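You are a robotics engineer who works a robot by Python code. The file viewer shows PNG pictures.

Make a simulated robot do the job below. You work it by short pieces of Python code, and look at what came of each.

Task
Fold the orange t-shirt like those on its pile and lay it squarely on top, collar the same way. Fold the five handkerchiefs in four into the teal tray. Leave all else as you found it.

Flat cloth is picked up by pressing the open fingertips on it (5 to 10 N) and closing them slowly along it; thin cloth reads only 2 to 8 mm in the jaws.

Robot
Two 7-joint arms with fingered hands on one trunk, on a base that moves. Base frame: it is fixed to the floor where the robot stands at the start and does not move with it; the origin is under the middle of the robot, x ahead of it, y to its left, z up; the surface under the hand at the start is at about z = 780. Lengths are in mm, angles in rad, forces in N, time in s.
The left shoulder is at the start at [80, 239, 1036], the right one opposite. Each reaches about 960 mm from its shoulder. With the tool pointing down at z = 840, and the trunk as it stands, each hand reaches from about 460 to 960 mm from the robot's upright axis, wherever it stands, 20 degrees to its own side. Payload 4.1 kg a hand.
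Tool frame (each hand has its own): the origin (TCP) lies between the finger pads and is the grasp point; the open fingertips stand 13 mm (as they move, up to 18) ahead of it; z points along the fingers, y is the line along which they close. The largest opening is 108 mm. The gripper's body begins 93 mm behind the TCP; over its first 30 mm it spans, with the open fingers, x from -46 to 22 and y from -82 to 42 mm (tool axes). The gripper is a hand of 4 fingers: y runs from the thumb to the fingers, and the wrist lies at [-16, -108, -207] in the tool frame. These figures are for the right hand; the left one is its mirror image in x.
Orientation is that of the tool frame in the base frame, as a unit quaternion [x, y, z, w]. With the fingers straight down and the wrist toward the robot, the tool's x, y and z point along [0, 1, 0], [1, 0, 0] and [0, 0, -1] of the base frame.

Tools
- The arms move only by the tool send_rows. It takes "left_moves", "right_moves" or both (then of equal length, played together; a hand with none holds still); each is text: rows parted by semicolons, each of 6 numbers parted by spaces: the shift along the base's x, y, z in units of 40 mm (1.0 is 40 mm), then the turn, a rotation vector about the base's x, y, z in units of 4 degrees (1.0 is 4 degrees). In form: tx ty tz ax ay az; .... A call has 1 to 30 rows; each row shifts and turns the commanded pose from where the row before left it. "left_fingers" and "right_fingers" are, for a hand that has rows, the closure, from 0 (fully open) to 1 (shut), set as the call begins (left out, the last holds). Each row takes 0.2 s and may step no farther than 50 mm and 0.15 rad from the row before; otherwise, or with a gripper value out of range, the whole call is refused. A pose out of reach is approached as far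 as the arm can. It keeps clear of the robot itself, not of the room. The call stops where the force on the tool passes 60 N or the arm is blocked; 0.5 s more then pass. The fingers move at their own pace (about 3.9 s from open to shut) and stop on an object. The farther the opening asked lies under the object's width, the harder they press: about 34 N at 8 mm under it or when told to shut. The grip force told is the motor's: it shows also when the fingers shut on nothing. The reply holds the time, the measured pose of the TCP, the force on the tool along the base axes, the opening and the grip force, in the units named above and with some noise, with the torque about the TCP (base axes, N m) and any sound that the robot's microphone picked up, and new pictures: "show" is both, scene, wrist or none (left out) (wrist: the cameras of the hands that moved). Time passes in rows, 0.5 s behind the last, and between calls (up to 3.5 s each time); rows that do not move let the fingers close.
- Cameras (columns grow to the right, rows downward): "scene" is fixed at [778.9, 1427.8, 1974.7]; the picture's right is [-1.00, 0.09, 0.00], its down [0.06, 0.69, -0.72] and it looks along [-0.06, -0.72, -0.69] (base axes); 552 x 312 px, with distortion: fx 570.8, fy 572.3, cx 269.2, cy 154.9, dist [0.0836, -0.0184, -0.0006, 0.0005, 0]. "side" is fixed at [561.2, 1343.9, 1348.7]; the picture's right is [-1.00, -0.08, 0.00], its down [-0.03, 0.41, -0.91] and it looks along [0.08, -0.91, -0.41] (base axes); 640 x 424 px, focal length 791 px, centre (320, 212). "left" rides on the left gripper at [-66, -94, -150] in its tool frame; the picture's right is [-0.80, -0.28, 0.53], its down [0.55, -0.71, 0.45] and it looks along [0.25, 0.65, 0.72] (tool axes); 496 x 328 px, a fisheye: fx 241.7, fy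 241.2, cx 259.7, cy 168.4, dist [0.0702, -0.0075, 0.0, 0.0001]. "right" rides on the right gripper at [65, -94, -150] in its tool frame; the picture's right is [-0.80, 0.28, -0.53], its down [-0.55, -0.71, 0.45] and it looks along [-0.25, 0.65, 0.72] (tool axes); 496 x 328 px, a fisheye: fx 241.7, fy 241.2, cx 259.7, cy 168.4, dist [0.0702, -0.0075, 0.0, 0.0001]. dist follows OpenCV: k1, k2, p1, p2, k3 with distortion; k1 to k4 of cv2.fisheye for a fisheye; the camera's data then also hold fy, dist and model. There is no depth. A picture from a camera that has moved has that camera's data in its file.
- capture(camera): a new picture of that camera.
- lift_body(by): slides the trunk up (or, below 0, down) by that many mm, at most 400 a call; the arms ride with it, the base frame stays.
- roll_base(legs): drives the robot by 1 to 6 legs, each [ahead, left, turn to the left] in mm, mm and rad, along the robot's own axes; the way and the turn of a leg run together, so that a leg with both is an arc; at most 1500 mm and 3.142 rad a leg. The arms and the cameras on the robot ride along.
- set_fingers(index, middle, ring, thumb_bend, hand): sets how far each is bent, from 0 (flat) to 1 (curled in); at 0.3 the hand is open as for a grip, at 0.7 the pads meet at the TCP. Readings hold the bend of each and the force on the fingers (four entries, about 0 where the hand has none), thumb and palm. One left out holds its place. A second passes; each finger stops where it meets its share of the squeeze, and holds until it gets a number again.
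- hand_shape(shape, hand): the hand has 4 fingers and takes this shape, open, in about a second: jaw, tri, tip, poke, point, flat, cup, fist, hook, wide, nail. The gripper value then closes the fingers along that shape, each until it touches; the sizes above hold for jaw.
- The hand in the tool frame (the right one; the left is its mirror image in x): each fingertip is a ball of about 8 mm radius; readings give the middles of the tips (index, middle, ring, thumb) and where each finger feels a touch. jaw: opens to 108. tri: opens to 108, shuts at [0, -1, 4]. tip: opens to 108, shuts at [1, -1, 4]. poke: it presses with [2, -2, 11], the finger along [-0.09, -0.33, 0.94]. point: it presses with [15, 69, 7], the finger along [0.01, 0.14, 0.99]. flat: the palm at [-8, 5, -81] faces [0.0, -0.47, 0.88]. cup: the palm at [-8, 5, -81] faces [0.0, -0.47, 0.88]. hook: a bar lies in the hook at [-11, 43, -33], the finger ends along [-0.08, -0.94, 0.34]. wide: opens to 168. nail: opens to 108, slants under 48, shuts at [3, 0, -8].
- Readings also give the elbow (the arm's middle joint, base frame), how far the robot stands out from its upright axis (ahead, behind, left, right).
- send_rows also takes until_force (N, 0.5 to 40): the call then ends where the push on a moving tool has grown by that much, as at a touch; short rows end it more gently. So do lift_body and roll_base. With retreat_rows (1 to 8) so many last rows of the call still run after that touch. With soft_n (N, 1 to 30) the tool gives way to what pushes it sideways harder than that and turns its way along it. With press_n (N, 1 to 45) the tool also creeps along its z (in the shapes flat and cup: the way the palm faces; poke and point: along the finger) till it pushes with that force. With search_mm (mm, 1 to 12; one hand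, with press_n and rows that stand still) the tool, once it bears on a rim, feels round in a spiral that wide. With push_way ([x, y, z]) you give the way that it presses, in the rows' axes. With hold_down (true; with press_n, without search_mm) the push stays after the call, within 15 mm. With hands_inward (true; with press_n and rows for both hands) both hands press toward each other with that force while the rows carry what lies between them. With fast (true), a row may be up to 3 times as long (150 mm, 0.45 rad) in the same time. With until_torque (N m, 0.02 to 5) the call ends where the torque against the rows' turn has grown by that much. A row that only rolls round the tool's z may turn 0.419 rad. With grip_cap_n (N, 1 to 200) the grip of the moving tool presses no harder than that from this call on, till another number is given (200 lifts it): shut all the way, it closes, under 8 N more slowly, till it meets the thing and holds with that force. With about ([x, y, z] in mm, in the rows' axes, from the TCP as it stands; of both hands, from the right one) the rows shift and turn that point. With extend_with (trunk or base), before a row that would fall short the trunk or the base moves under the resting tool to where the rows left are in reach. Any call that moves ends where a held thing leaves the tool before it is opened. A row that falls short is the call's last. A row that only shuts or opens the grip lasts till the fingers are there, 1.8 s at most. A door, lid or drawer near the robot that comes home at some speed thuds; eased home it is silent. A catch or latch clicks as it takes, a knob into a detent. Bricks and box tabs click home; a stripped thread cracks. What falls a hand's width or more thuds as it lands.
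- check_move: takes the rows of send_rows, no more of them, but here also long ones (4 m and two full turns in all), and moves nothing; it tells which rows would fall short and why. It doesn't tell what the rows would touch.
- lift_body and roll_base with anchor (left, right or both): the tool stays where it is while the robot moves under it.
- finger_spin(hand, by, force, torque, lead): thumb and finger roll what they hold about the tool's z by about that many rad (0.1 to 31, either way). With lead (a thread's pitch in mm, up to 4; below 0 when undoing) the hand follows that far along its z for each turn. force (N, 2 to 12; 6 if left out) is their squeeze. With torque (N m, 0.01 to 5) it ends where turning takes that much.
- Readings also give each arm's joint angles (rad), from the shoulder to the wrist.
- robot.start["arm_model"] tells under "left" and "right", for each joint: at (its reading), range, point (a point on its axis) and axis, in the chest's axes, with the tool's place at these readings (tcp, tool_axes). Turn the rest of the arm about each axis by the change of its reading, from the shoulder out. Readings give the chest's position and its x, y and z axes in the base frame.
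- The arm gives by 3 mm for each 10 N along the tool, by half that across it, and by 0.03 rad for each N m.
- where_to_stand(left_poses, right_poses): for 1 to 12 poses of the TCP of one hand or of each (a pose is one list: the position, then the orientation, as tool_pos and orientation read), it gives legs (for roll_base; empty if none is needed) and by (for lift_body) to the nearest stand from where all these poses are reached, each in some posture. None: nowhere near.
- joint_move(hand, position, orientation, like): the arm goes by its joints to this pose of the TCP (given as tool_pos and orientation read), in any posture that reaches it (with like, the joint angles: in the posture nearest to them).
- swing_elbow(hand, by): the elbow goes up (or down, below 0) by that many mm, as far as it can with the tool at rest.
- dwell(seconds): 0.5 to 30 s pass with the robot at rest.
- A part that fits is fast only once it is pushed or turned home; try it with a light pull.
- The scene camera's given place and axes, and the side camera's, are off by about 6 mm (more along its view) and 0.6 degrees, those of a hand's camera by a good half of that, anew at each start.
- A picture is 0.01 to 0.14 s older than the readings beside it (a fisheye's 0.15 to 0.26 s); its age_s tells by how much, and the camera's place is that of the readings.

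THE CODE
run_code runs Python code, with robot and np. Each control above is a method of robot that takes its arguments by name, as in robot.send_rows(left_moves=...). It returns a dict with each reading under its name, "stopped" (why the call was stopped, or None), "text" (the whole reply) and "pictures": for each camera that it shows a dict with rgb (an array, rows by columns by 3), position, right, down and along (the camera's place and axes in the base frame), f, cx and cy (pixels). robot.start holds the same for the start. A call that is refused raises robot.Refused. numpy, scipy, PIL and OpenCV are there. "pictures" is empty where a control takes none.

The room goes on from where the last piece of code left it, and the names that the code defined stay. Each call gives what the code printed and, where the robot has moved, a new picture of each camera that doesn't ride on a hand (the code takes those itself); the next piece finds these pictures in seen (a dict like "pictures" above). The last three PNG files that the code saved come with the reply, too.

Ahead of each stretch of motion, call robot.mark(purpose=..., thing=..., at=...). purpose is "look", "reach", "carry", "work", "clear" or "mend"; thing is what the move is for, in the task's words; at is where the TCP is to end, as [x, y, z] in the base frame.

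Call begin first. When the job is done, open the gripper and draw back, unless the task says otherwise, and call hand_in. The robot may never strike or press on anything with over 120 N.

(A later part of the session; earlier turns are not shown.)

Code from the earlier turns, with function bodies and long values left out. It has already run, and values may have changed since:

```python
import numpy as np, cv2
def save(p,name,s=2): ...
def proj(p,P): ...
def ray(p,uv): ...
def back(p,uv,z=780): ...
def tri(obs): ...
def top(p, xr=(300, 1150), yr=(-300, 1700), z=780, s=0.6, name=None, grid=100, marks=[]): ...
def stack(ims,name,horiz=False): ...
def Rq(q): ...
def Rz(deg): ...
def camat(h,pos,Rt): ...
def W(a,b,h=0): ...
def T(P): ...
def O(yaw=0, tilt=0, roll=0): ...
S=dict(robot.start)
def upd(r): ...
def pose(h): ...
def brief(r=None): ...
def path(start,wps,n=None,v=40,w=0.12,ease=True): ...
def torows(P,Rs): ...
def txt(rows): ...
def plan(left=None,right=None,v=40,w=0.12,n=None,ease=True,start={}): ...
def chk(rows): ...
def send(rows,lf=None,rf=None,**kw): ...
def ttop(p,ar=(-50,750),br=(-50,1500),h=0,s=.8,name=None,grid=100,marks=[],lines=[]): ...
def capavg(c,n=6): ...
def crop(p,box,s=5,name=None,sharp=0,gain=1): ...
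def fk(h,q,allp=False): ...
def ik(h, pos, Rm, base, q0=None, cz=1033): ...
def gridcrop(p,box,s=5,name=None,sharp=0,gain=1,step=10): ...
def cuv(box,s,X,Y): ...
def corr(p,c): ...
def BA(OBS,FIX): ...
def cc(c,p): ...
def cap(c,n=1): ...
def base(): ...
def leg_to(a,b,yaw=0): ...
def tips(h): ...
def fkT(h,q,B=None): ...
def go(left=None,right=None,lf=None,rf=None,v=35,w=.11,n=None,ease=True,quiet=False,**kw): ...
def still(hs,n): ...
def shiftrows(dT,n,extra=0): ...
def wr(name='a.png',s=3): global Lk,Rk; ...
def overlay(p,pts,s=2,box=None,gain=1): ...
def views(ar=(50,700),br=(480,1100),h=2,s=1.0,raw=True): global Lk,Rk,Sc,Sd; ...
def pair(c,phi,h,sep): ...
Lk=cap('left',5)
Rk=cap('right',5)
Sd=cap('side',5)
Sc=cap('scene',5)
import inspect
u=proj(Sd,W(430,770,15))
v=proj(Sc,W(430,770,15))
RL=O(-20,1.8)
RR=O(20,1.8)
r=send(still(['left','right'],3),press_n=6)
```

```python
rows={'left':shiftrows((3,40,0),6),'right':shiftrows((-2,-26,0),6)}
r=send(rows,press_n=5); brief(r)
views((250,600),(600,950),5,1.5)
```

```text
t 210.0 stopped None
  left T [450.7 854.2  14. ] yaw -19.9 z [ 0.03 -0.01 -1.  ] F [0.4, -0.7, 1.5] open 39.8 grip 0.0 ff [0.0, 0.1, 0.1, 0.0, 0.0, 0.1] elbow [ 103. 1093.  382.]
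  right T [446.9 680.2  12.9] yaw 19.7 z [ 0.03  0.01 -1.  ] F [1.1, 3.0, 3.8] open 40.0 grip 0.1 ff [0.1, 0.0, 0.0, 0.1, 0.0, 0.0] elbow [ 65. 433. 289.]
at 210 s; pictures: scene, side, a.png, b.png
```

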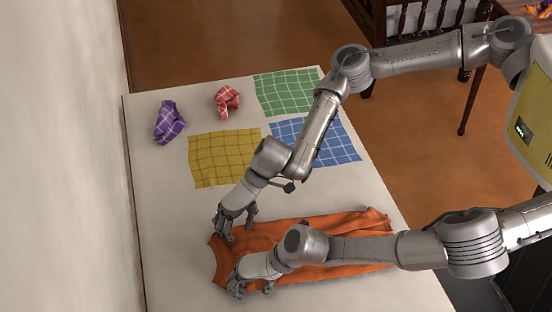

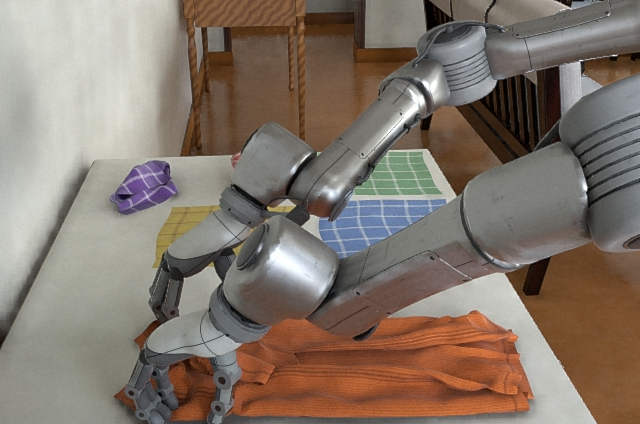

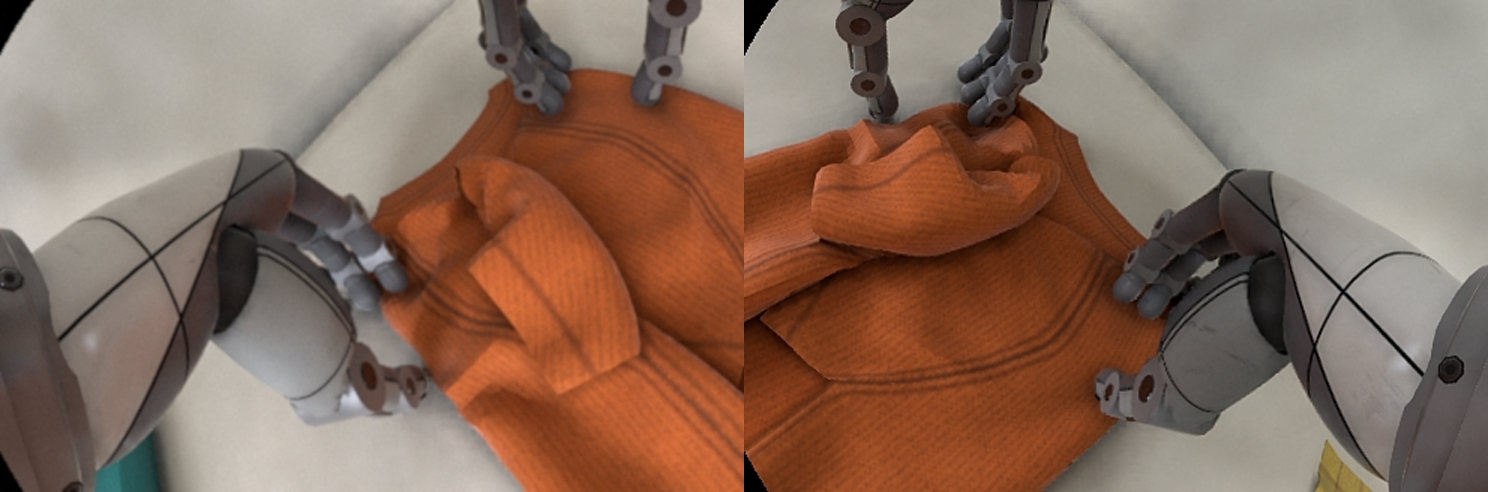

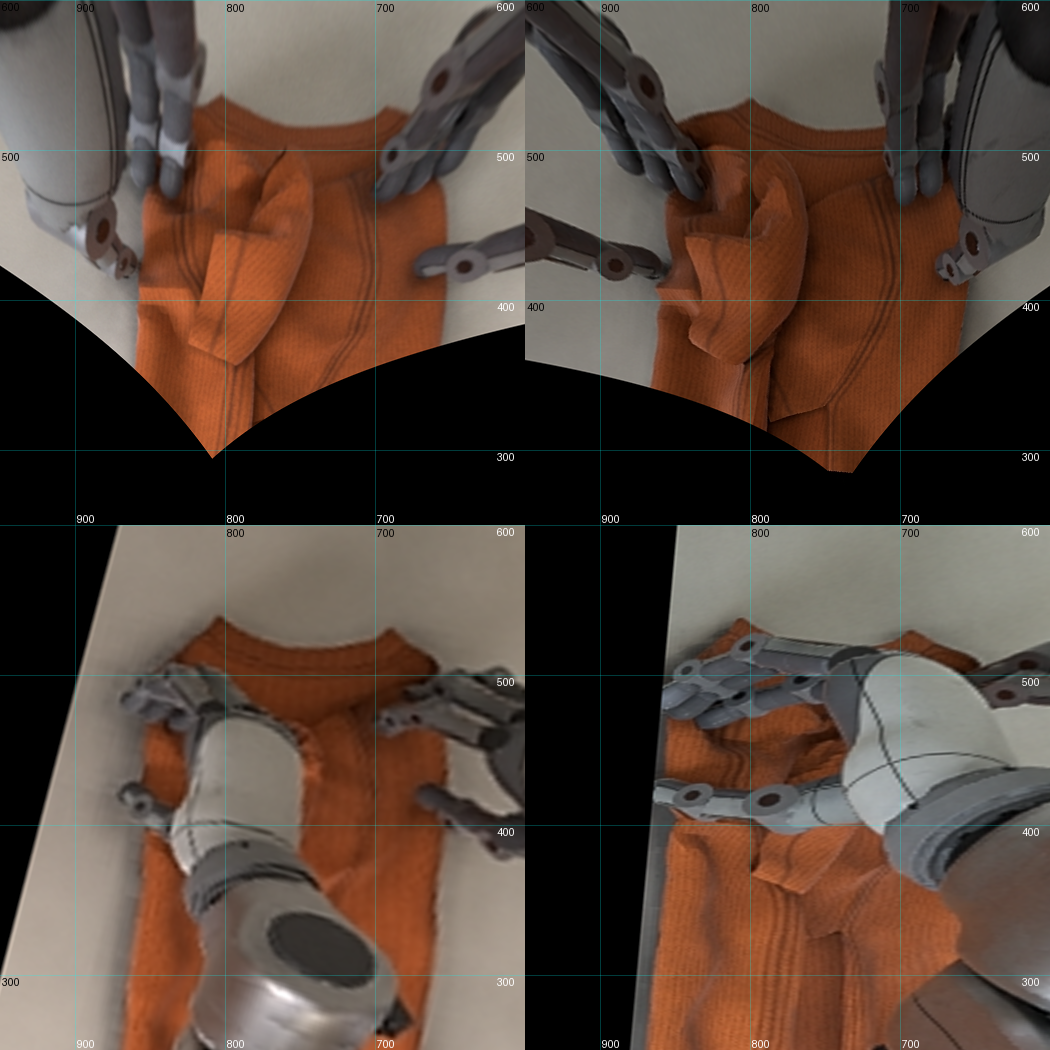

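```python
RL=O(-15,1.8);RR=O(15,1.8)
robot.mark(purpose="reach",thing="orange t-shirt",at=list(W(497,820,16)))
go(left=[(W(455,853,40),O(-19,1.8)),(W(480,835,52),RL),(W(497,820,44),RL)],right=[(W(452,680,38),O(19,1.8)),(W(475,680,48),RR),(W(492,680,42),RR)],lf=.66,rf=.66,v=25)
views((300,600),(600,950),5,1.5)
```

```text
4 rows
t 211.4 stopped stopped in row 4 (right hand): the held thing left the tool; the commanded pose is now the measured one
  left T [487.2 830.3  50.1] yaw -15.3 z [ 0.03 -0.01 -1.  ] F [0.7, 1.1, -1.7] open 37.0 grip 0.0 ff [0.0, 0.1, 0.0, 0.0, 0.1, 0.0] elbow [ 107. 1043.  393.]
  right T [479.  677.4  43.6] yaw 15.4 z [ 0.03  0.01 -1.  ] F [1.8, -0.6, 0.3] open 35.0 grip 0.0 ff [0.0, 0.0, 0.0, 0.0, 0.0, 0.0] elbow [ 78. 456. 305.]
t: 211.4
left_tool_pos: [798.9, 644.9, 832.1]
left_orientation: [0.741, 0.671, 0.01, 0.011]
left_wrist_force: [0.7, 1.1, -1.7]
left_wrist_torque: [-0.37, -0.02, -0.09]
left_opening: 37.0
left_grasp_force: 0.0
left_shape: jaw
left_bend: [0.57, 0.56, 0.57, 0.56]
left_finger forces: [0.0, 0.1, 0.0, 0.0, 0.1, 0.0]
left_fingertips: [[-8.6, 26.2, 3.4], [9.7, 26.1, 3.8], [27.2, 25.6, -0.5], [0.8, -26.8,
at 211 s; pictures: scene, side, a.png, b.png
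```

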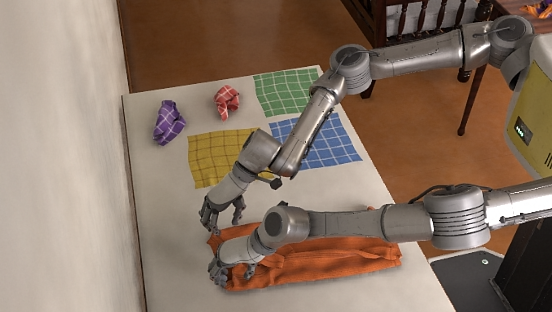

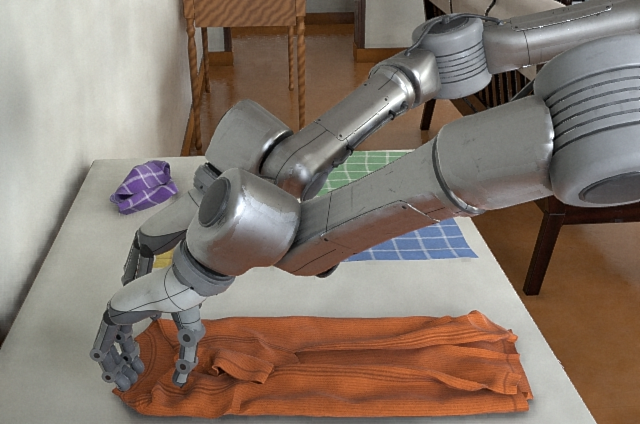

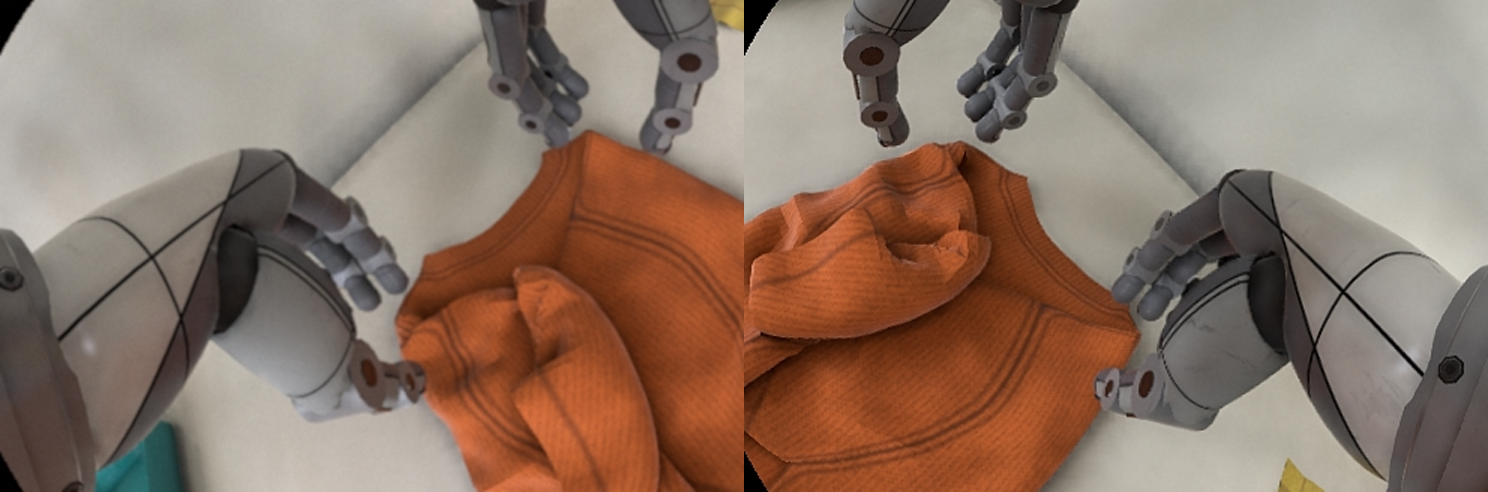

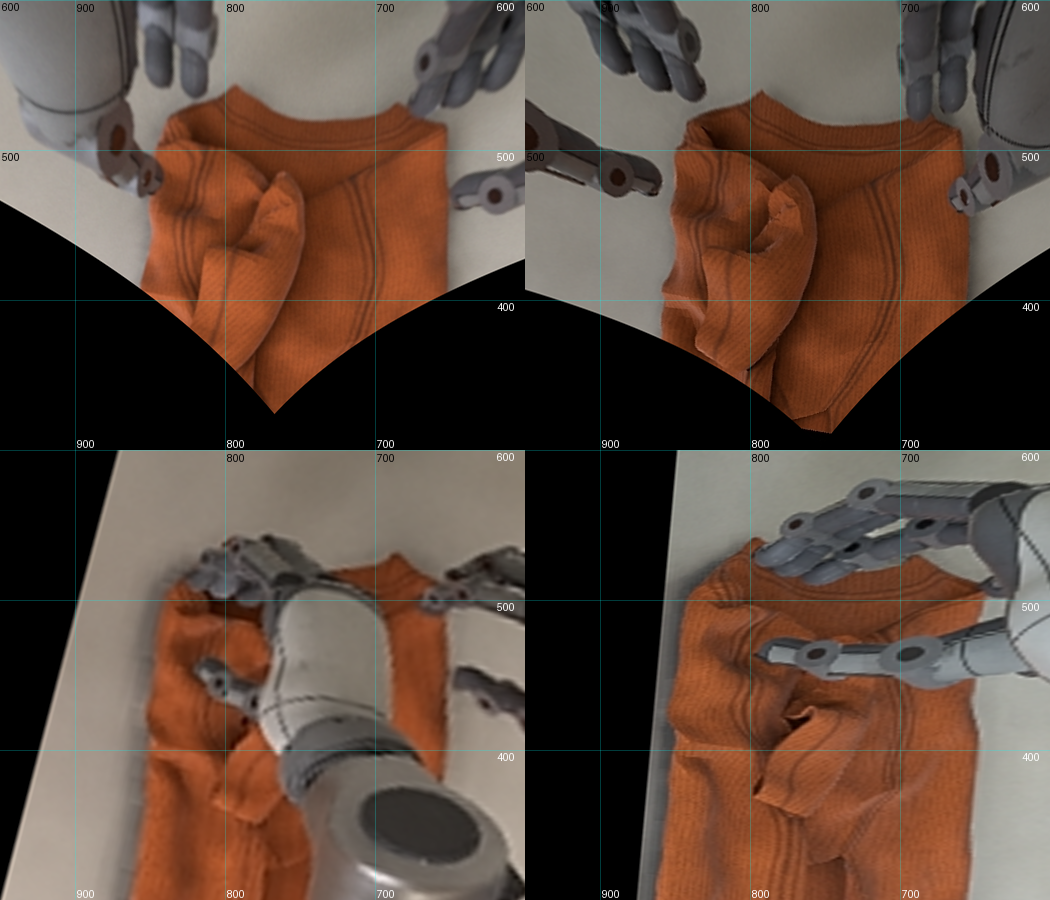

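```python
go(left=[(W(498,820,32),RL),(W(498,820,16.5),RL)],right=[(W(494,678,30),RR),(W(494,678,15.5),RR)],v=18)
r=send(still(['left','right'],3),press_n=7); brief(r)
r=send(still(['left','right'],8),lf=1,rf=1,press_n=7); brief(r)
wr('a.png')
```

```text
3 rows
t 213.2 stopped None
  left T [497.7 819.6  16.5] yaw -15.3 z [ 0.03 -0.01 -1.  ] F [1.0, 1.0, 0.6] open 36.5 grip 0.0 ff [0.0, 0.1, 0.0, 0.0, 0.0, 0.0] elbow [ 103. 1013.  353.]
  right T [494.7 677.9  15.4] yaw 15.0 z [ 0.03  0.01 -1.  ] F [1.9, 0.4, 0.6] open 35.8 grip 0.0 ff [0.0, 0.0, 0.0, 0.1, 0.0, 0.0] elbow [ 82. 482. 289.]
t 214.2 stopped None
  left T [497.3 820.   14.3] yaw -15.2 z [ 0.03 -0.01 -1.  ] F [1.6, 0.8, 5.4] open 37.0 grip 0.0 ff [0.1, 0.0, 0.1, 0.1, 0.0, 0.0] elbow [ 103. 1010.  349.]
  right T [494.7 677.9  13.4] yaw 15.2 z [ 0.03  0.01 -1.  ] F [1.4, -0.4, 7.6] open 36.0 grip 0.2 ff [0.1, 0.1, 0.0, 0.1, 0.0, 0.0] elbow [ 82. 486. 288.]
t 218.1 stopped None
  left T [497.9 820.   14.2] yaw -15.3 z [ 0.03 -0.01 -1.  ] F [-0.2, -0.1, 6.6] open 0.0 grip 34.1 ff [0.0, 0.0, 0.0, 0.0, 0.0, 0.0] elbow [ 102. 1010.  347.]
  right T [494.9 678.3  12.2] yaw 15.1 z [ 0.03  0.01 -1.  ] F [0.5, -0.1, 8.2] open 0.0 grip 33.6 ff [0.1, 0.0, 0.0, 0.0, 0.1, 0.0] elbow [ 81. 487. 286.]
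at 218 s; pictures: scene, side, a.png
```

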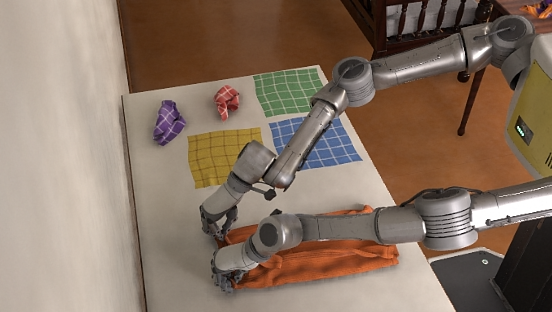

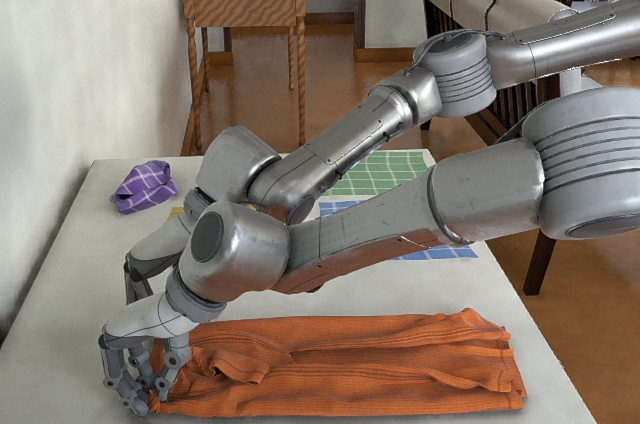

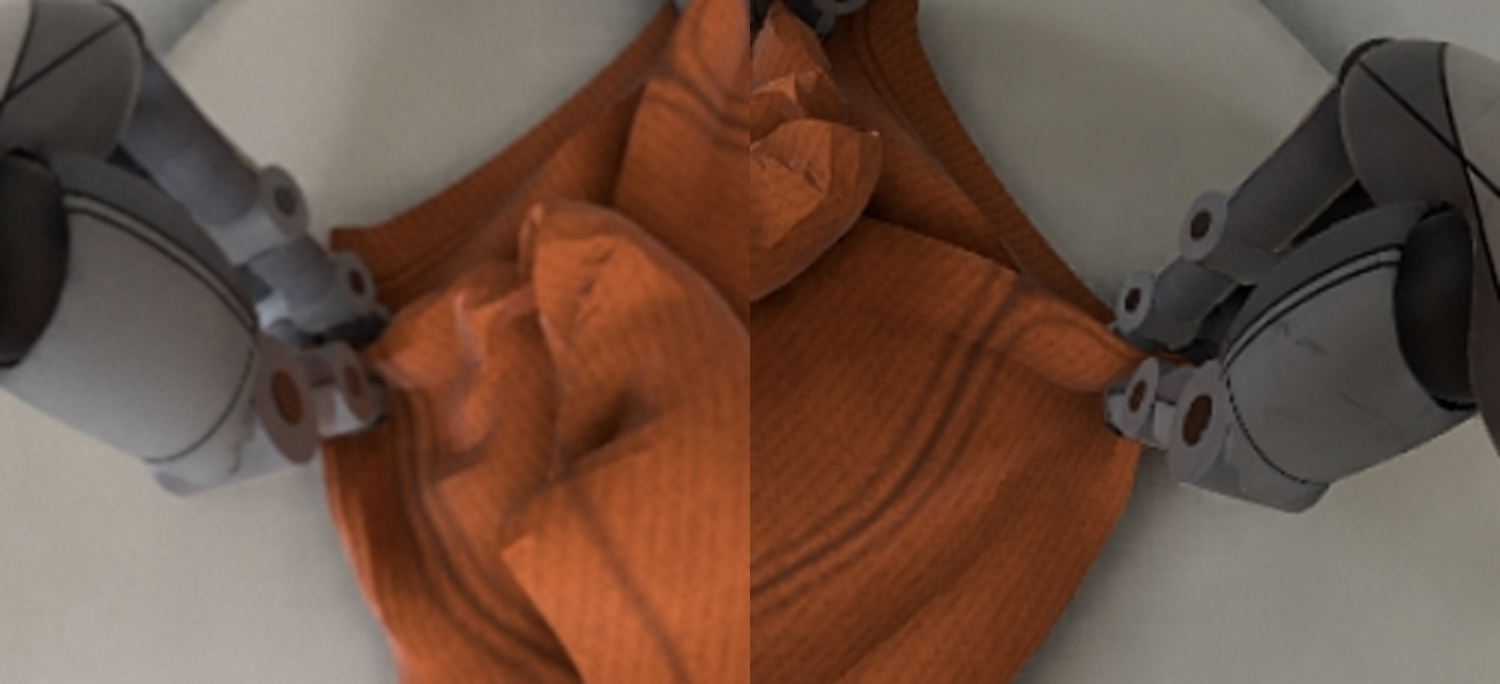

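```python
Sd=cap('side',4);Sc=cap('scene',4)
stack([ttop(Sd,(0,350),(620,950),3,2,grid=50),ttop(Sc,(0,350),(620,950),3,2,grid=50)],'b.png',True)
def foldpath(endL,endR,yl,yr,tl):
    sL=T(pose('left')[0]); sR=T(pose('right')[0])
    fr=[(.06,62),(.27,135),(.5,160),(.78,125),(.94,72),(1,42)]
    L=[];R=[]
    for f,h in fr:
        pl=sL[:2]+(np.array(endL)-sL[:2])*f; pr=sR[:2]+(np.array(endR)-sR[:2])*f
        L.append((W(pl[0],pl[1],h),O(-15+(yl+15)*f,1.8+tl*f))); R.append((W(pr[0],pr[1],h),O(15+(yr-15)*f,1.8+tl*f)))
    return L,R
for yl,yr,tl in[(-20,10,0),(-25,15,0),(-30,20,0),(-35,25,0),(-35,25,10),(-35,25,20)]:
    L,R=foldpath((100,850),(92,708),yl,yr,tl)
    print(yl,yr,tl,chk(plan(L,R,v=30))[:250])
```

```text
-20 10 0 every row is in reach
left fingertips at the last pose, as now bent (base frame): [[413.0, 590.0, 816.0], [419.0, 608.0, 815.0], [419.0, 626.0, 820.0], [403.0, 600.0, 816.0]]
right fingertips at the last pose, as now bent (base frame): [[428.0, 468.0
-25 15 0 every row is in reach
left fingertips at the last pose, as now bent (base frame): [[413.0, 590.0, 816.0], [419.0, 607.0, 815.0], [421.0, 625.0, 820.0], [403.0, 601.0, 816.0]]
right fingertips at the last pose, as now bent (base frame): [[427.0, 468.0
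-30 20 0 every row is in reach
left fingertips at the last pose, as now bent (base frame): [[412.0, 591.0, 816.0], [420.0, 607.0, 815.0], [423.0, 625.0, 820.0], [403.0, 602.0, 816.0]]
right fingertips at the last pose, as now bent (base frame): [[426.0, 468.0
-35 25 0 every row is in reach
left fingertips at the last pose, as now bent (base frame): [[411.0, 591.0, 816.0], [421.0, 606.0, 815.0], [425.0, 624.0, 820.0], [404.0, 603.0, 816.0]]
right fingertips at the last pose, as now bent (base frame): [[425.0, 467.0
-35 25 10 every row is in reach
left fingertips at the last pose, as now bent (base frame): [[412.0, 590.0, 816.0], [421.0, 606.0, 815.0], [425.0, 624.0, 820.0], [404.0, 603.0, 814.0]]
right fingertips at the last pose, as now bent (base frame): [[426.0, 468.0
-35 25 20 every row is in reach
left fingertips at the last pose, as now bent (base frame): [[412.0, 590.0, 816.0], [422.0, 606.0, 816.0], [425.0, 624.0, 820.0], [405.0, 602.0, 813.0]]
right fingertips at the last pose, as now bent (base frame): [[426.0, 468.0
at 221 s; pictures: scene, side, b.png
```

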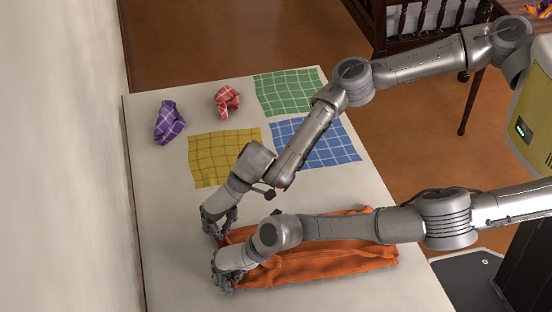

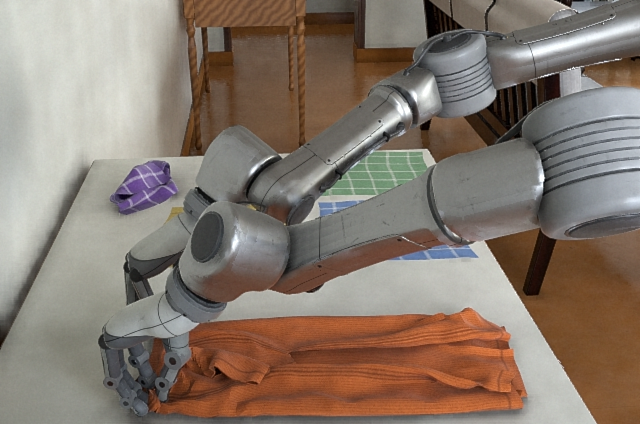

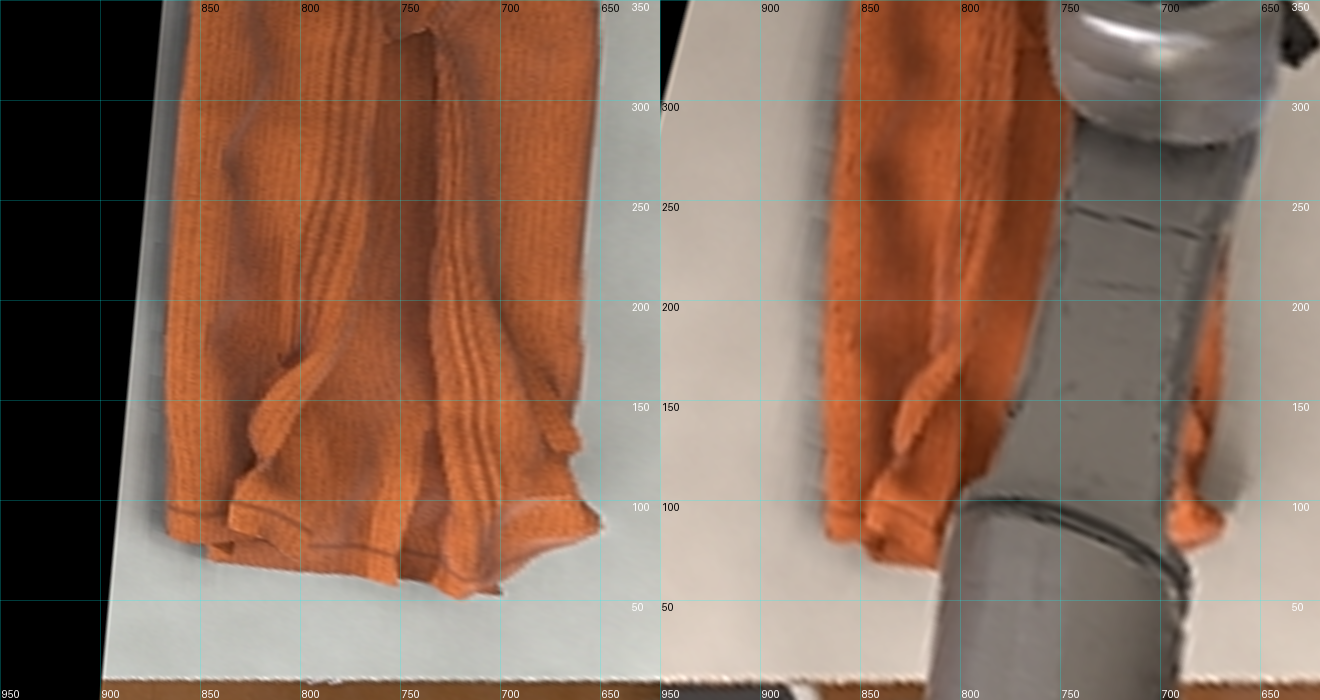

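```python
L,R=foldpath((104,845),(94,704),-25,15,14)
robot.mark(purpose="work",thing="orange t-shirt",at=list(W(104,845,42)))
go(L,R,v=30)
views((0,400),(600,950),20,1.3)
```

```text
20 rows
t 226.4 stopped None
  left T [104.3 844.4  37.5] yaw -24.5 z [ 0.24 -0.11 -0.96] F [-0.7, -1.1, 1.8] open 0.0 grip 34.1 ff [0.0, 0.1, 0.0, 0.0, 0.1, 0.0] elbow [  53. 1226.  333.]
  right T [ 92.7 703.5  38.1] yaw 14.6 z [ 0.26  0.07 -0.96] F [0.9, 1.9, -0.7] open 0.0 grip 33.9 ff [0.1, 0.0, 0.0, 0.0, 0.0, 0.0] elbow [-71. 311. 198.]
at 226 s; pictures: scene, side, a.png, b.png
```

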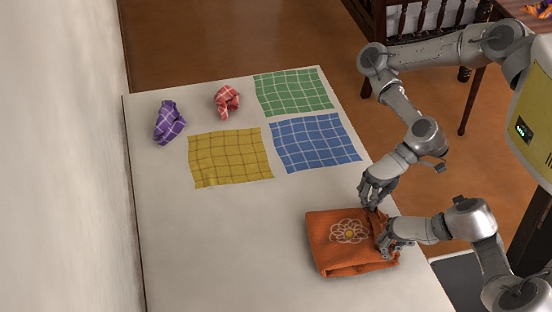

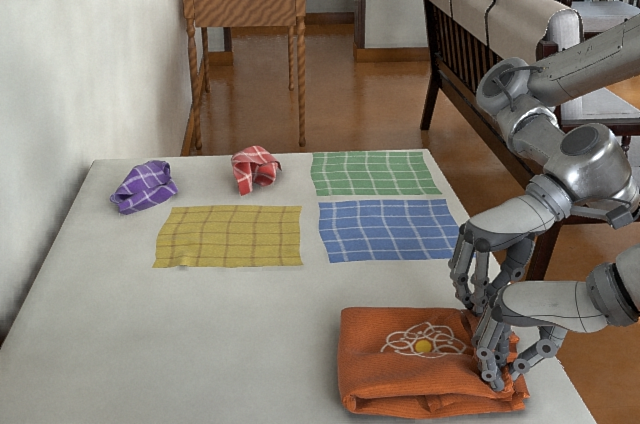

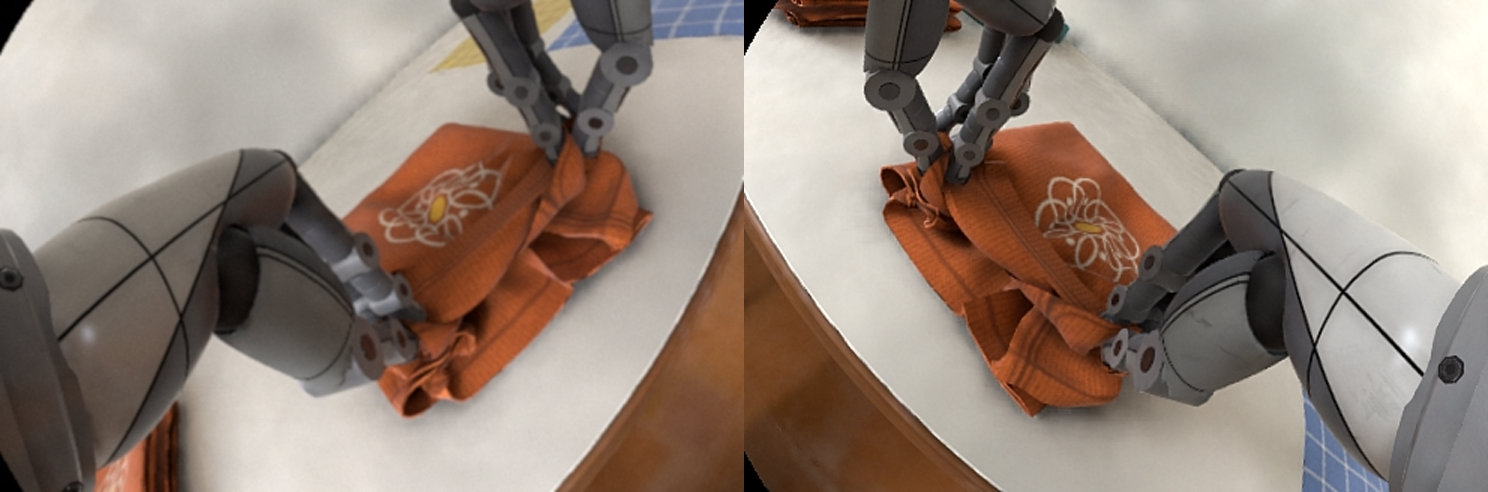

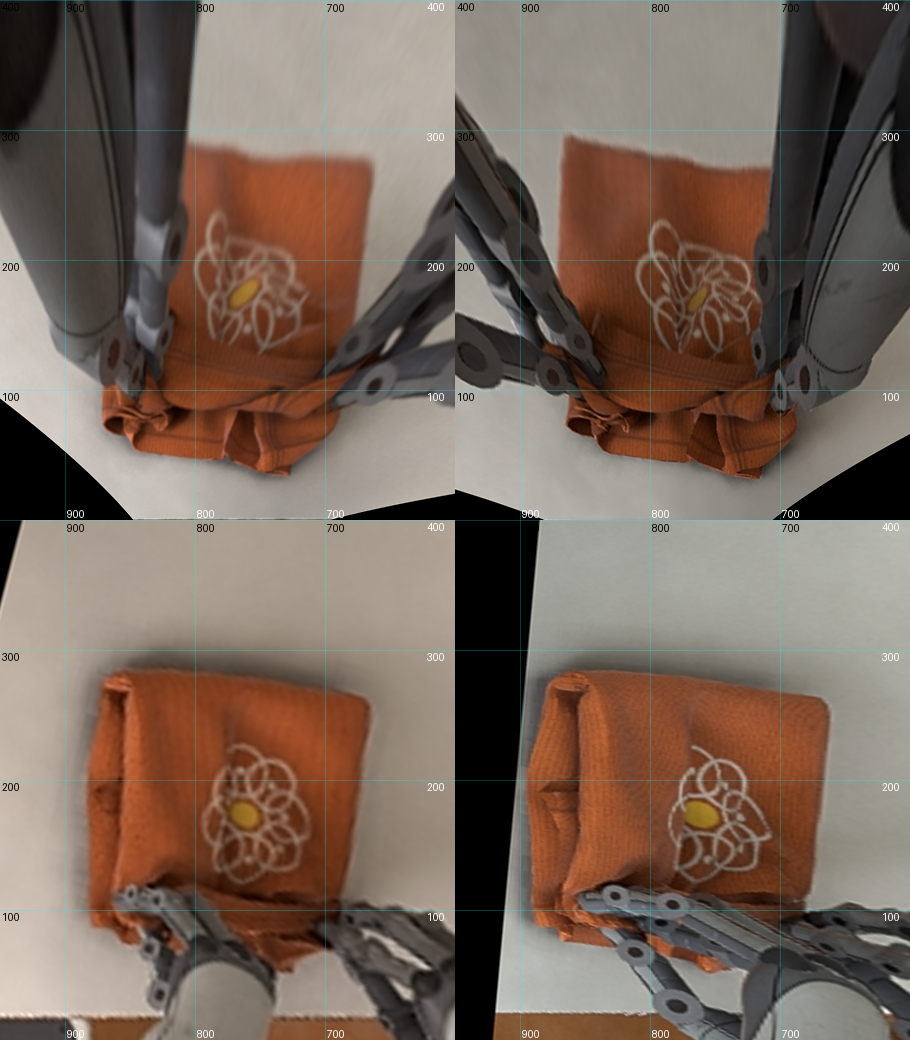

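```python
robot.mark(purpose="clear",thing="orange t-shirt",at=list(W(35,850,60)))
L=[(W(75,848,39),O(-25,3)),(W(45,850,40),O(-25,-8)),(W(30,852,58),O(-25,-14))]
R=[(W(65,706,39),O(15,3)),(W(36,708,40),O(15,-8)),(W(22,708,58),O(15,-14))]
rows=plan(L,R,n=11,ease=False); print(chk(rows)[:300])
```

```text
right hand would fall short: row 10, 11 (row 10: joint 4, 6 at its end (1 is at the shoulder); short by 9.0 mm and 0.052 rad; another posture of the arm reaches the last pose; with extend_with the robot looks for a place from which the rows are in reach)
left fingertips at the last pose, as now bent
at 226 s; pictures: scene, side
```

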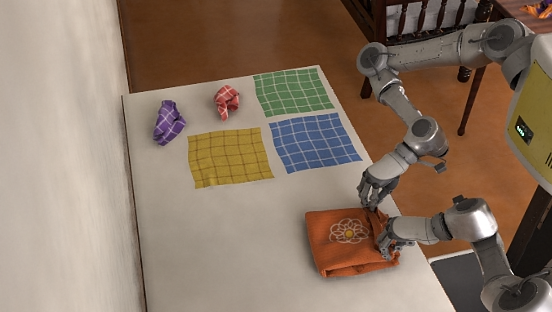

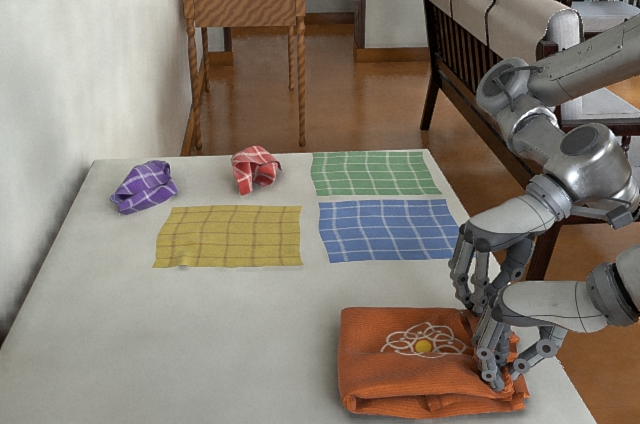

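```python
L=[(W(75,848,40),O(-27,8)),(W(50,850,41),O(-30,2)),(W(40,852,60),O(-32,0))]
R=[(W(65,706,40),O(18,8)),(W(42,707,41),O(24,2)),(W(32,706,60),O(28,0))]
rows=plan(L,R,n=9,ease=False); rows={h:np.r_[np.zeros((2,6)),x] for h,x in rows.items()}
c=chk(rows); print(c[:300])
if c.startswith('every'):
    r=send(rows,lf=.62,rf=.62); brief(r)
    views((0,400),(600,950),20,1.3)
```

```text
right hand would fall short: row 11 (row 11: the arm would meet the robot's body; short by 14.0 mm and 0.035 rad; another posture of the arm reaches the last pose; with extend_with the robot looks for a place from which the rows are in reach)
left fingertips at the last pose, as now bent (base frame
at 226 s; pictures: scene, side
```

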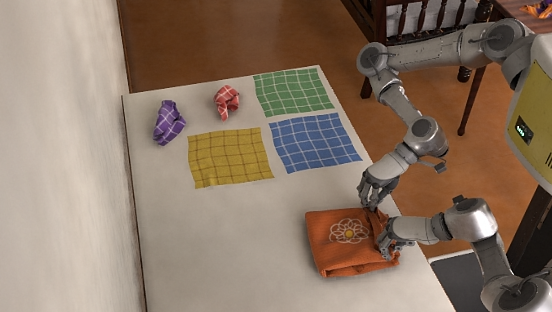

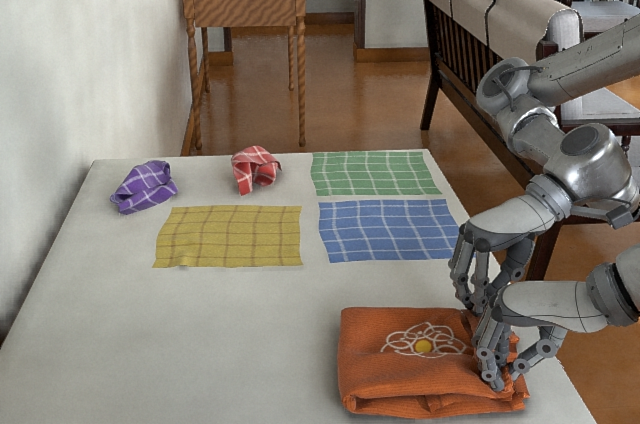

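```python
L=[(W(75,848,40),O(-27,8)),(W(48,850,41),O(-30,2))]
R=[(W(65,706,40),O(18,8)),(W(42,705,41),O(24,2))]
rows=plan(L,R,n=7,ease=False); rows={h:np.r_[np.zeros((2,6)),x] for h,x in rows.items()}
c=chk(rows); print(c[:300])
if c.startswith('every'):
    r=send(rows,lf=.62,rf=.62); brief(r)
    views((0,400),(600,950),20,1.3)
```

```text
every row is in reach
left fingertips at the last pose, as now bent (base frame): [[360.0, 581.0, 819.0], [369.0, 599.0, 818.0], [372.0, 617.0, 823.0], [353.0, 594.0, 820.0]]
right fingertips at the last pose, as now bent (base frame): [[377.0, 456.0, 819.0], [389.0, 441.0, 818.0], [396.0, 424.0, 82
t 230.0 stopped None
  left T [ 48.1 851.1  41.3] yaw -30.2 z [ 0.03 -0.02 -1.  ] F [0.8, 0.8, -0.1] open 41.2 grip 0.1 ff [0.0, 0.0, 0.0, 0.1, 0.1, 0.1] elbow [  64. 1216.  373.]
  right T [ 42.  705.5  41.4] yaw 24.1 z [ 0.04  0.01 -1.  ] F [1.7, 1.7, 0.0] open 41.2 grip 0.0 ff [0.1, 0.0, 0.1, 0.0, 0.0, 0.1] elbow [-286.  596.   -1.]
at 230 s; pictures: scene, side, a.png, b.png
```

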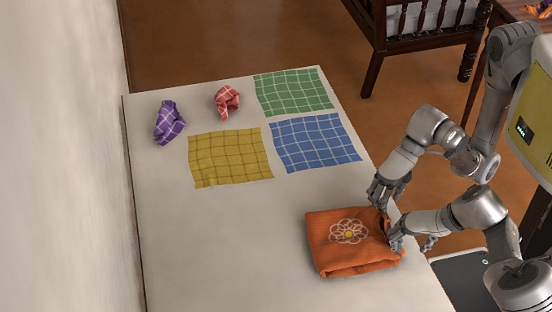

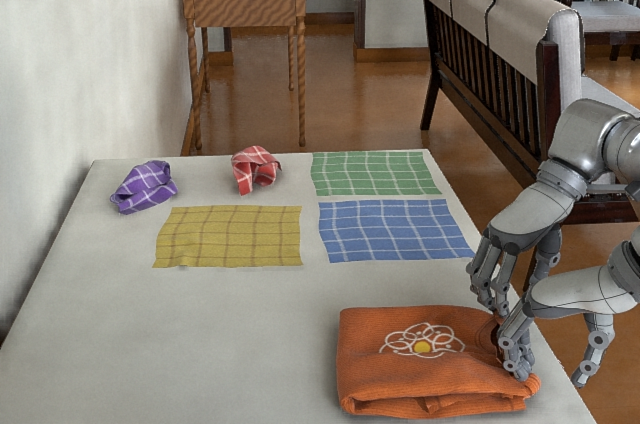

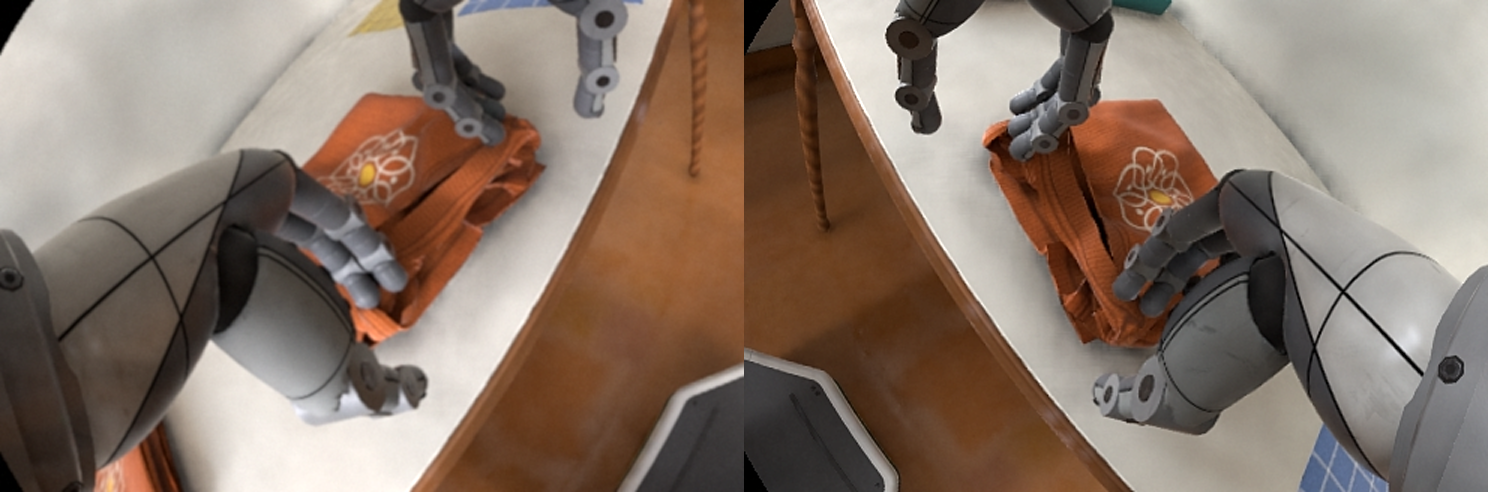

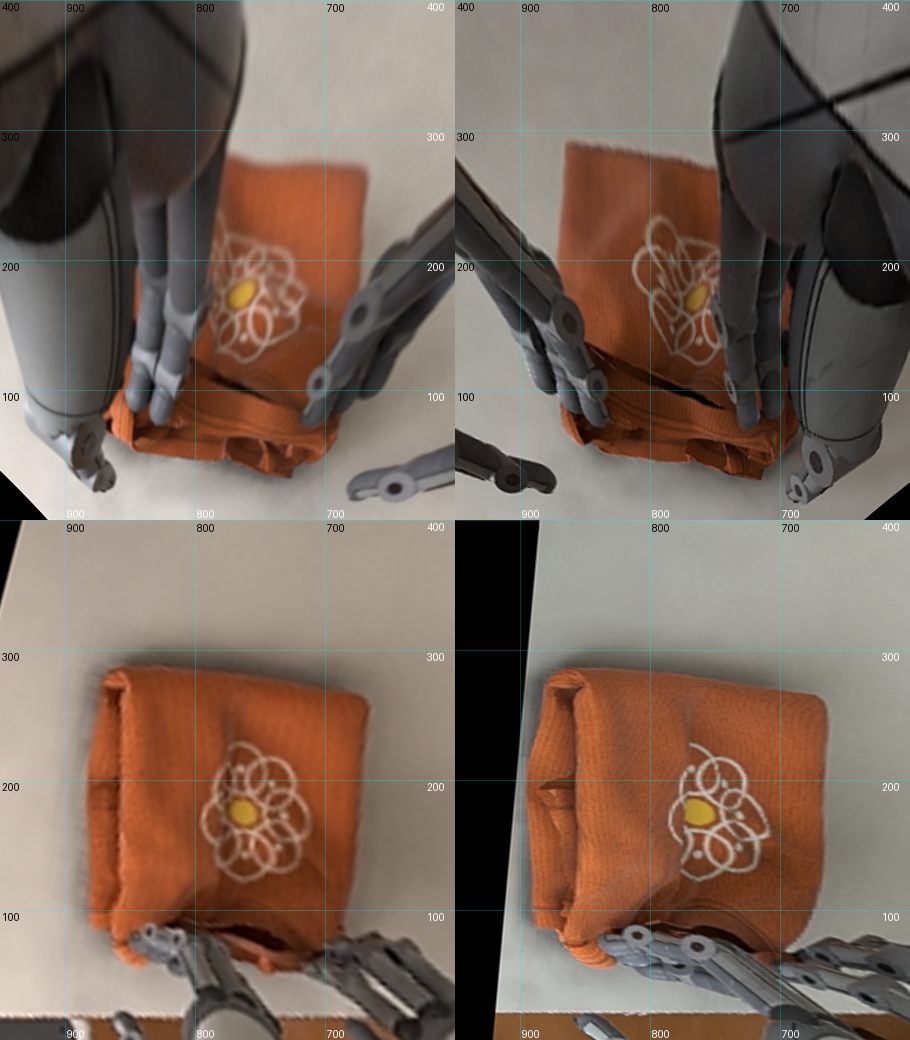

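```python
print(base(), S['right_joints'] if 'right_joints' in S else [k for k in S])
robot.mark(purpose="work",thing="orange t-shirt",at=list(W(3,851,41)))
r=upd(robot.roll_base(legs=[[-45,0,0]])); brief(r); print(base())
views((0,400),(600,950),20,1.3)
```

```text
(np.float64(-367.83189283048125), np.float64(805.4219630831689), np.float64(0.1975782967370776)) ['stopped', 'text', 't', 'left_tool_pos', 'left_orientation', 'left_wrist_force', 'left_wrist_torque', 'left_opening', 'left_grasp_force', 'left_shape', 'left_bend', 'left_finger forces', 'left_fingertips', 'left_joint angles', 'left_elbow', 'right_tool_pos', 'right_orientation', 'right_wrist_force', 'right_wrist_torque', 'right_opening', 'right_grasp_force', 'right_shape', 'right_bend', 'right_finger forces', 'right_fingertips', 'right_joint angles', 'right_elbow', 'trunk travel left (down, up)', 'robot x, y, heading', 'stands out', 'chest position', 'chest axes', 'pictures', 'arm_model', "left joints allow a turn about the tool's z of", 'left hand out of reach, approached as far as the arm can', "right joints allow a turn about the tool's z of", 'left_mean force', 'right_mean force', 'stopped in row 3 (right hand)', 'left_touch', 'stopped in row 4 (right hand)']
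t 231.5 stopped None
  left T [  3.3 851.   40.9] yaw -30.2 z [ 0.03 -0.02 -1.  ] F [-0.4, 1.9, -1.0] open 41.2 grip 0.0 ff [0.0, 0.0, 0.0, 0.0, 0.0, 0.1] elbow [  19. 1216.  373.]
  right T [ -2.4 704.9  40.6] yaw 24.1 z [ 0.03  0.01 -1.  ] F [1.9, 0.6, -1.0] open 41.2 grip 0.1 ff [0.1, 0.1, 0.0, 0.0, 0.1, 0.0] elbow [-331.  596.   -1.]
(np.float64(-412.1329465685221), np.float64(807.3368097347895), np.float64(0.025690958197831293))
at 232 s; pictures: scene, side, a.png, b.png
```

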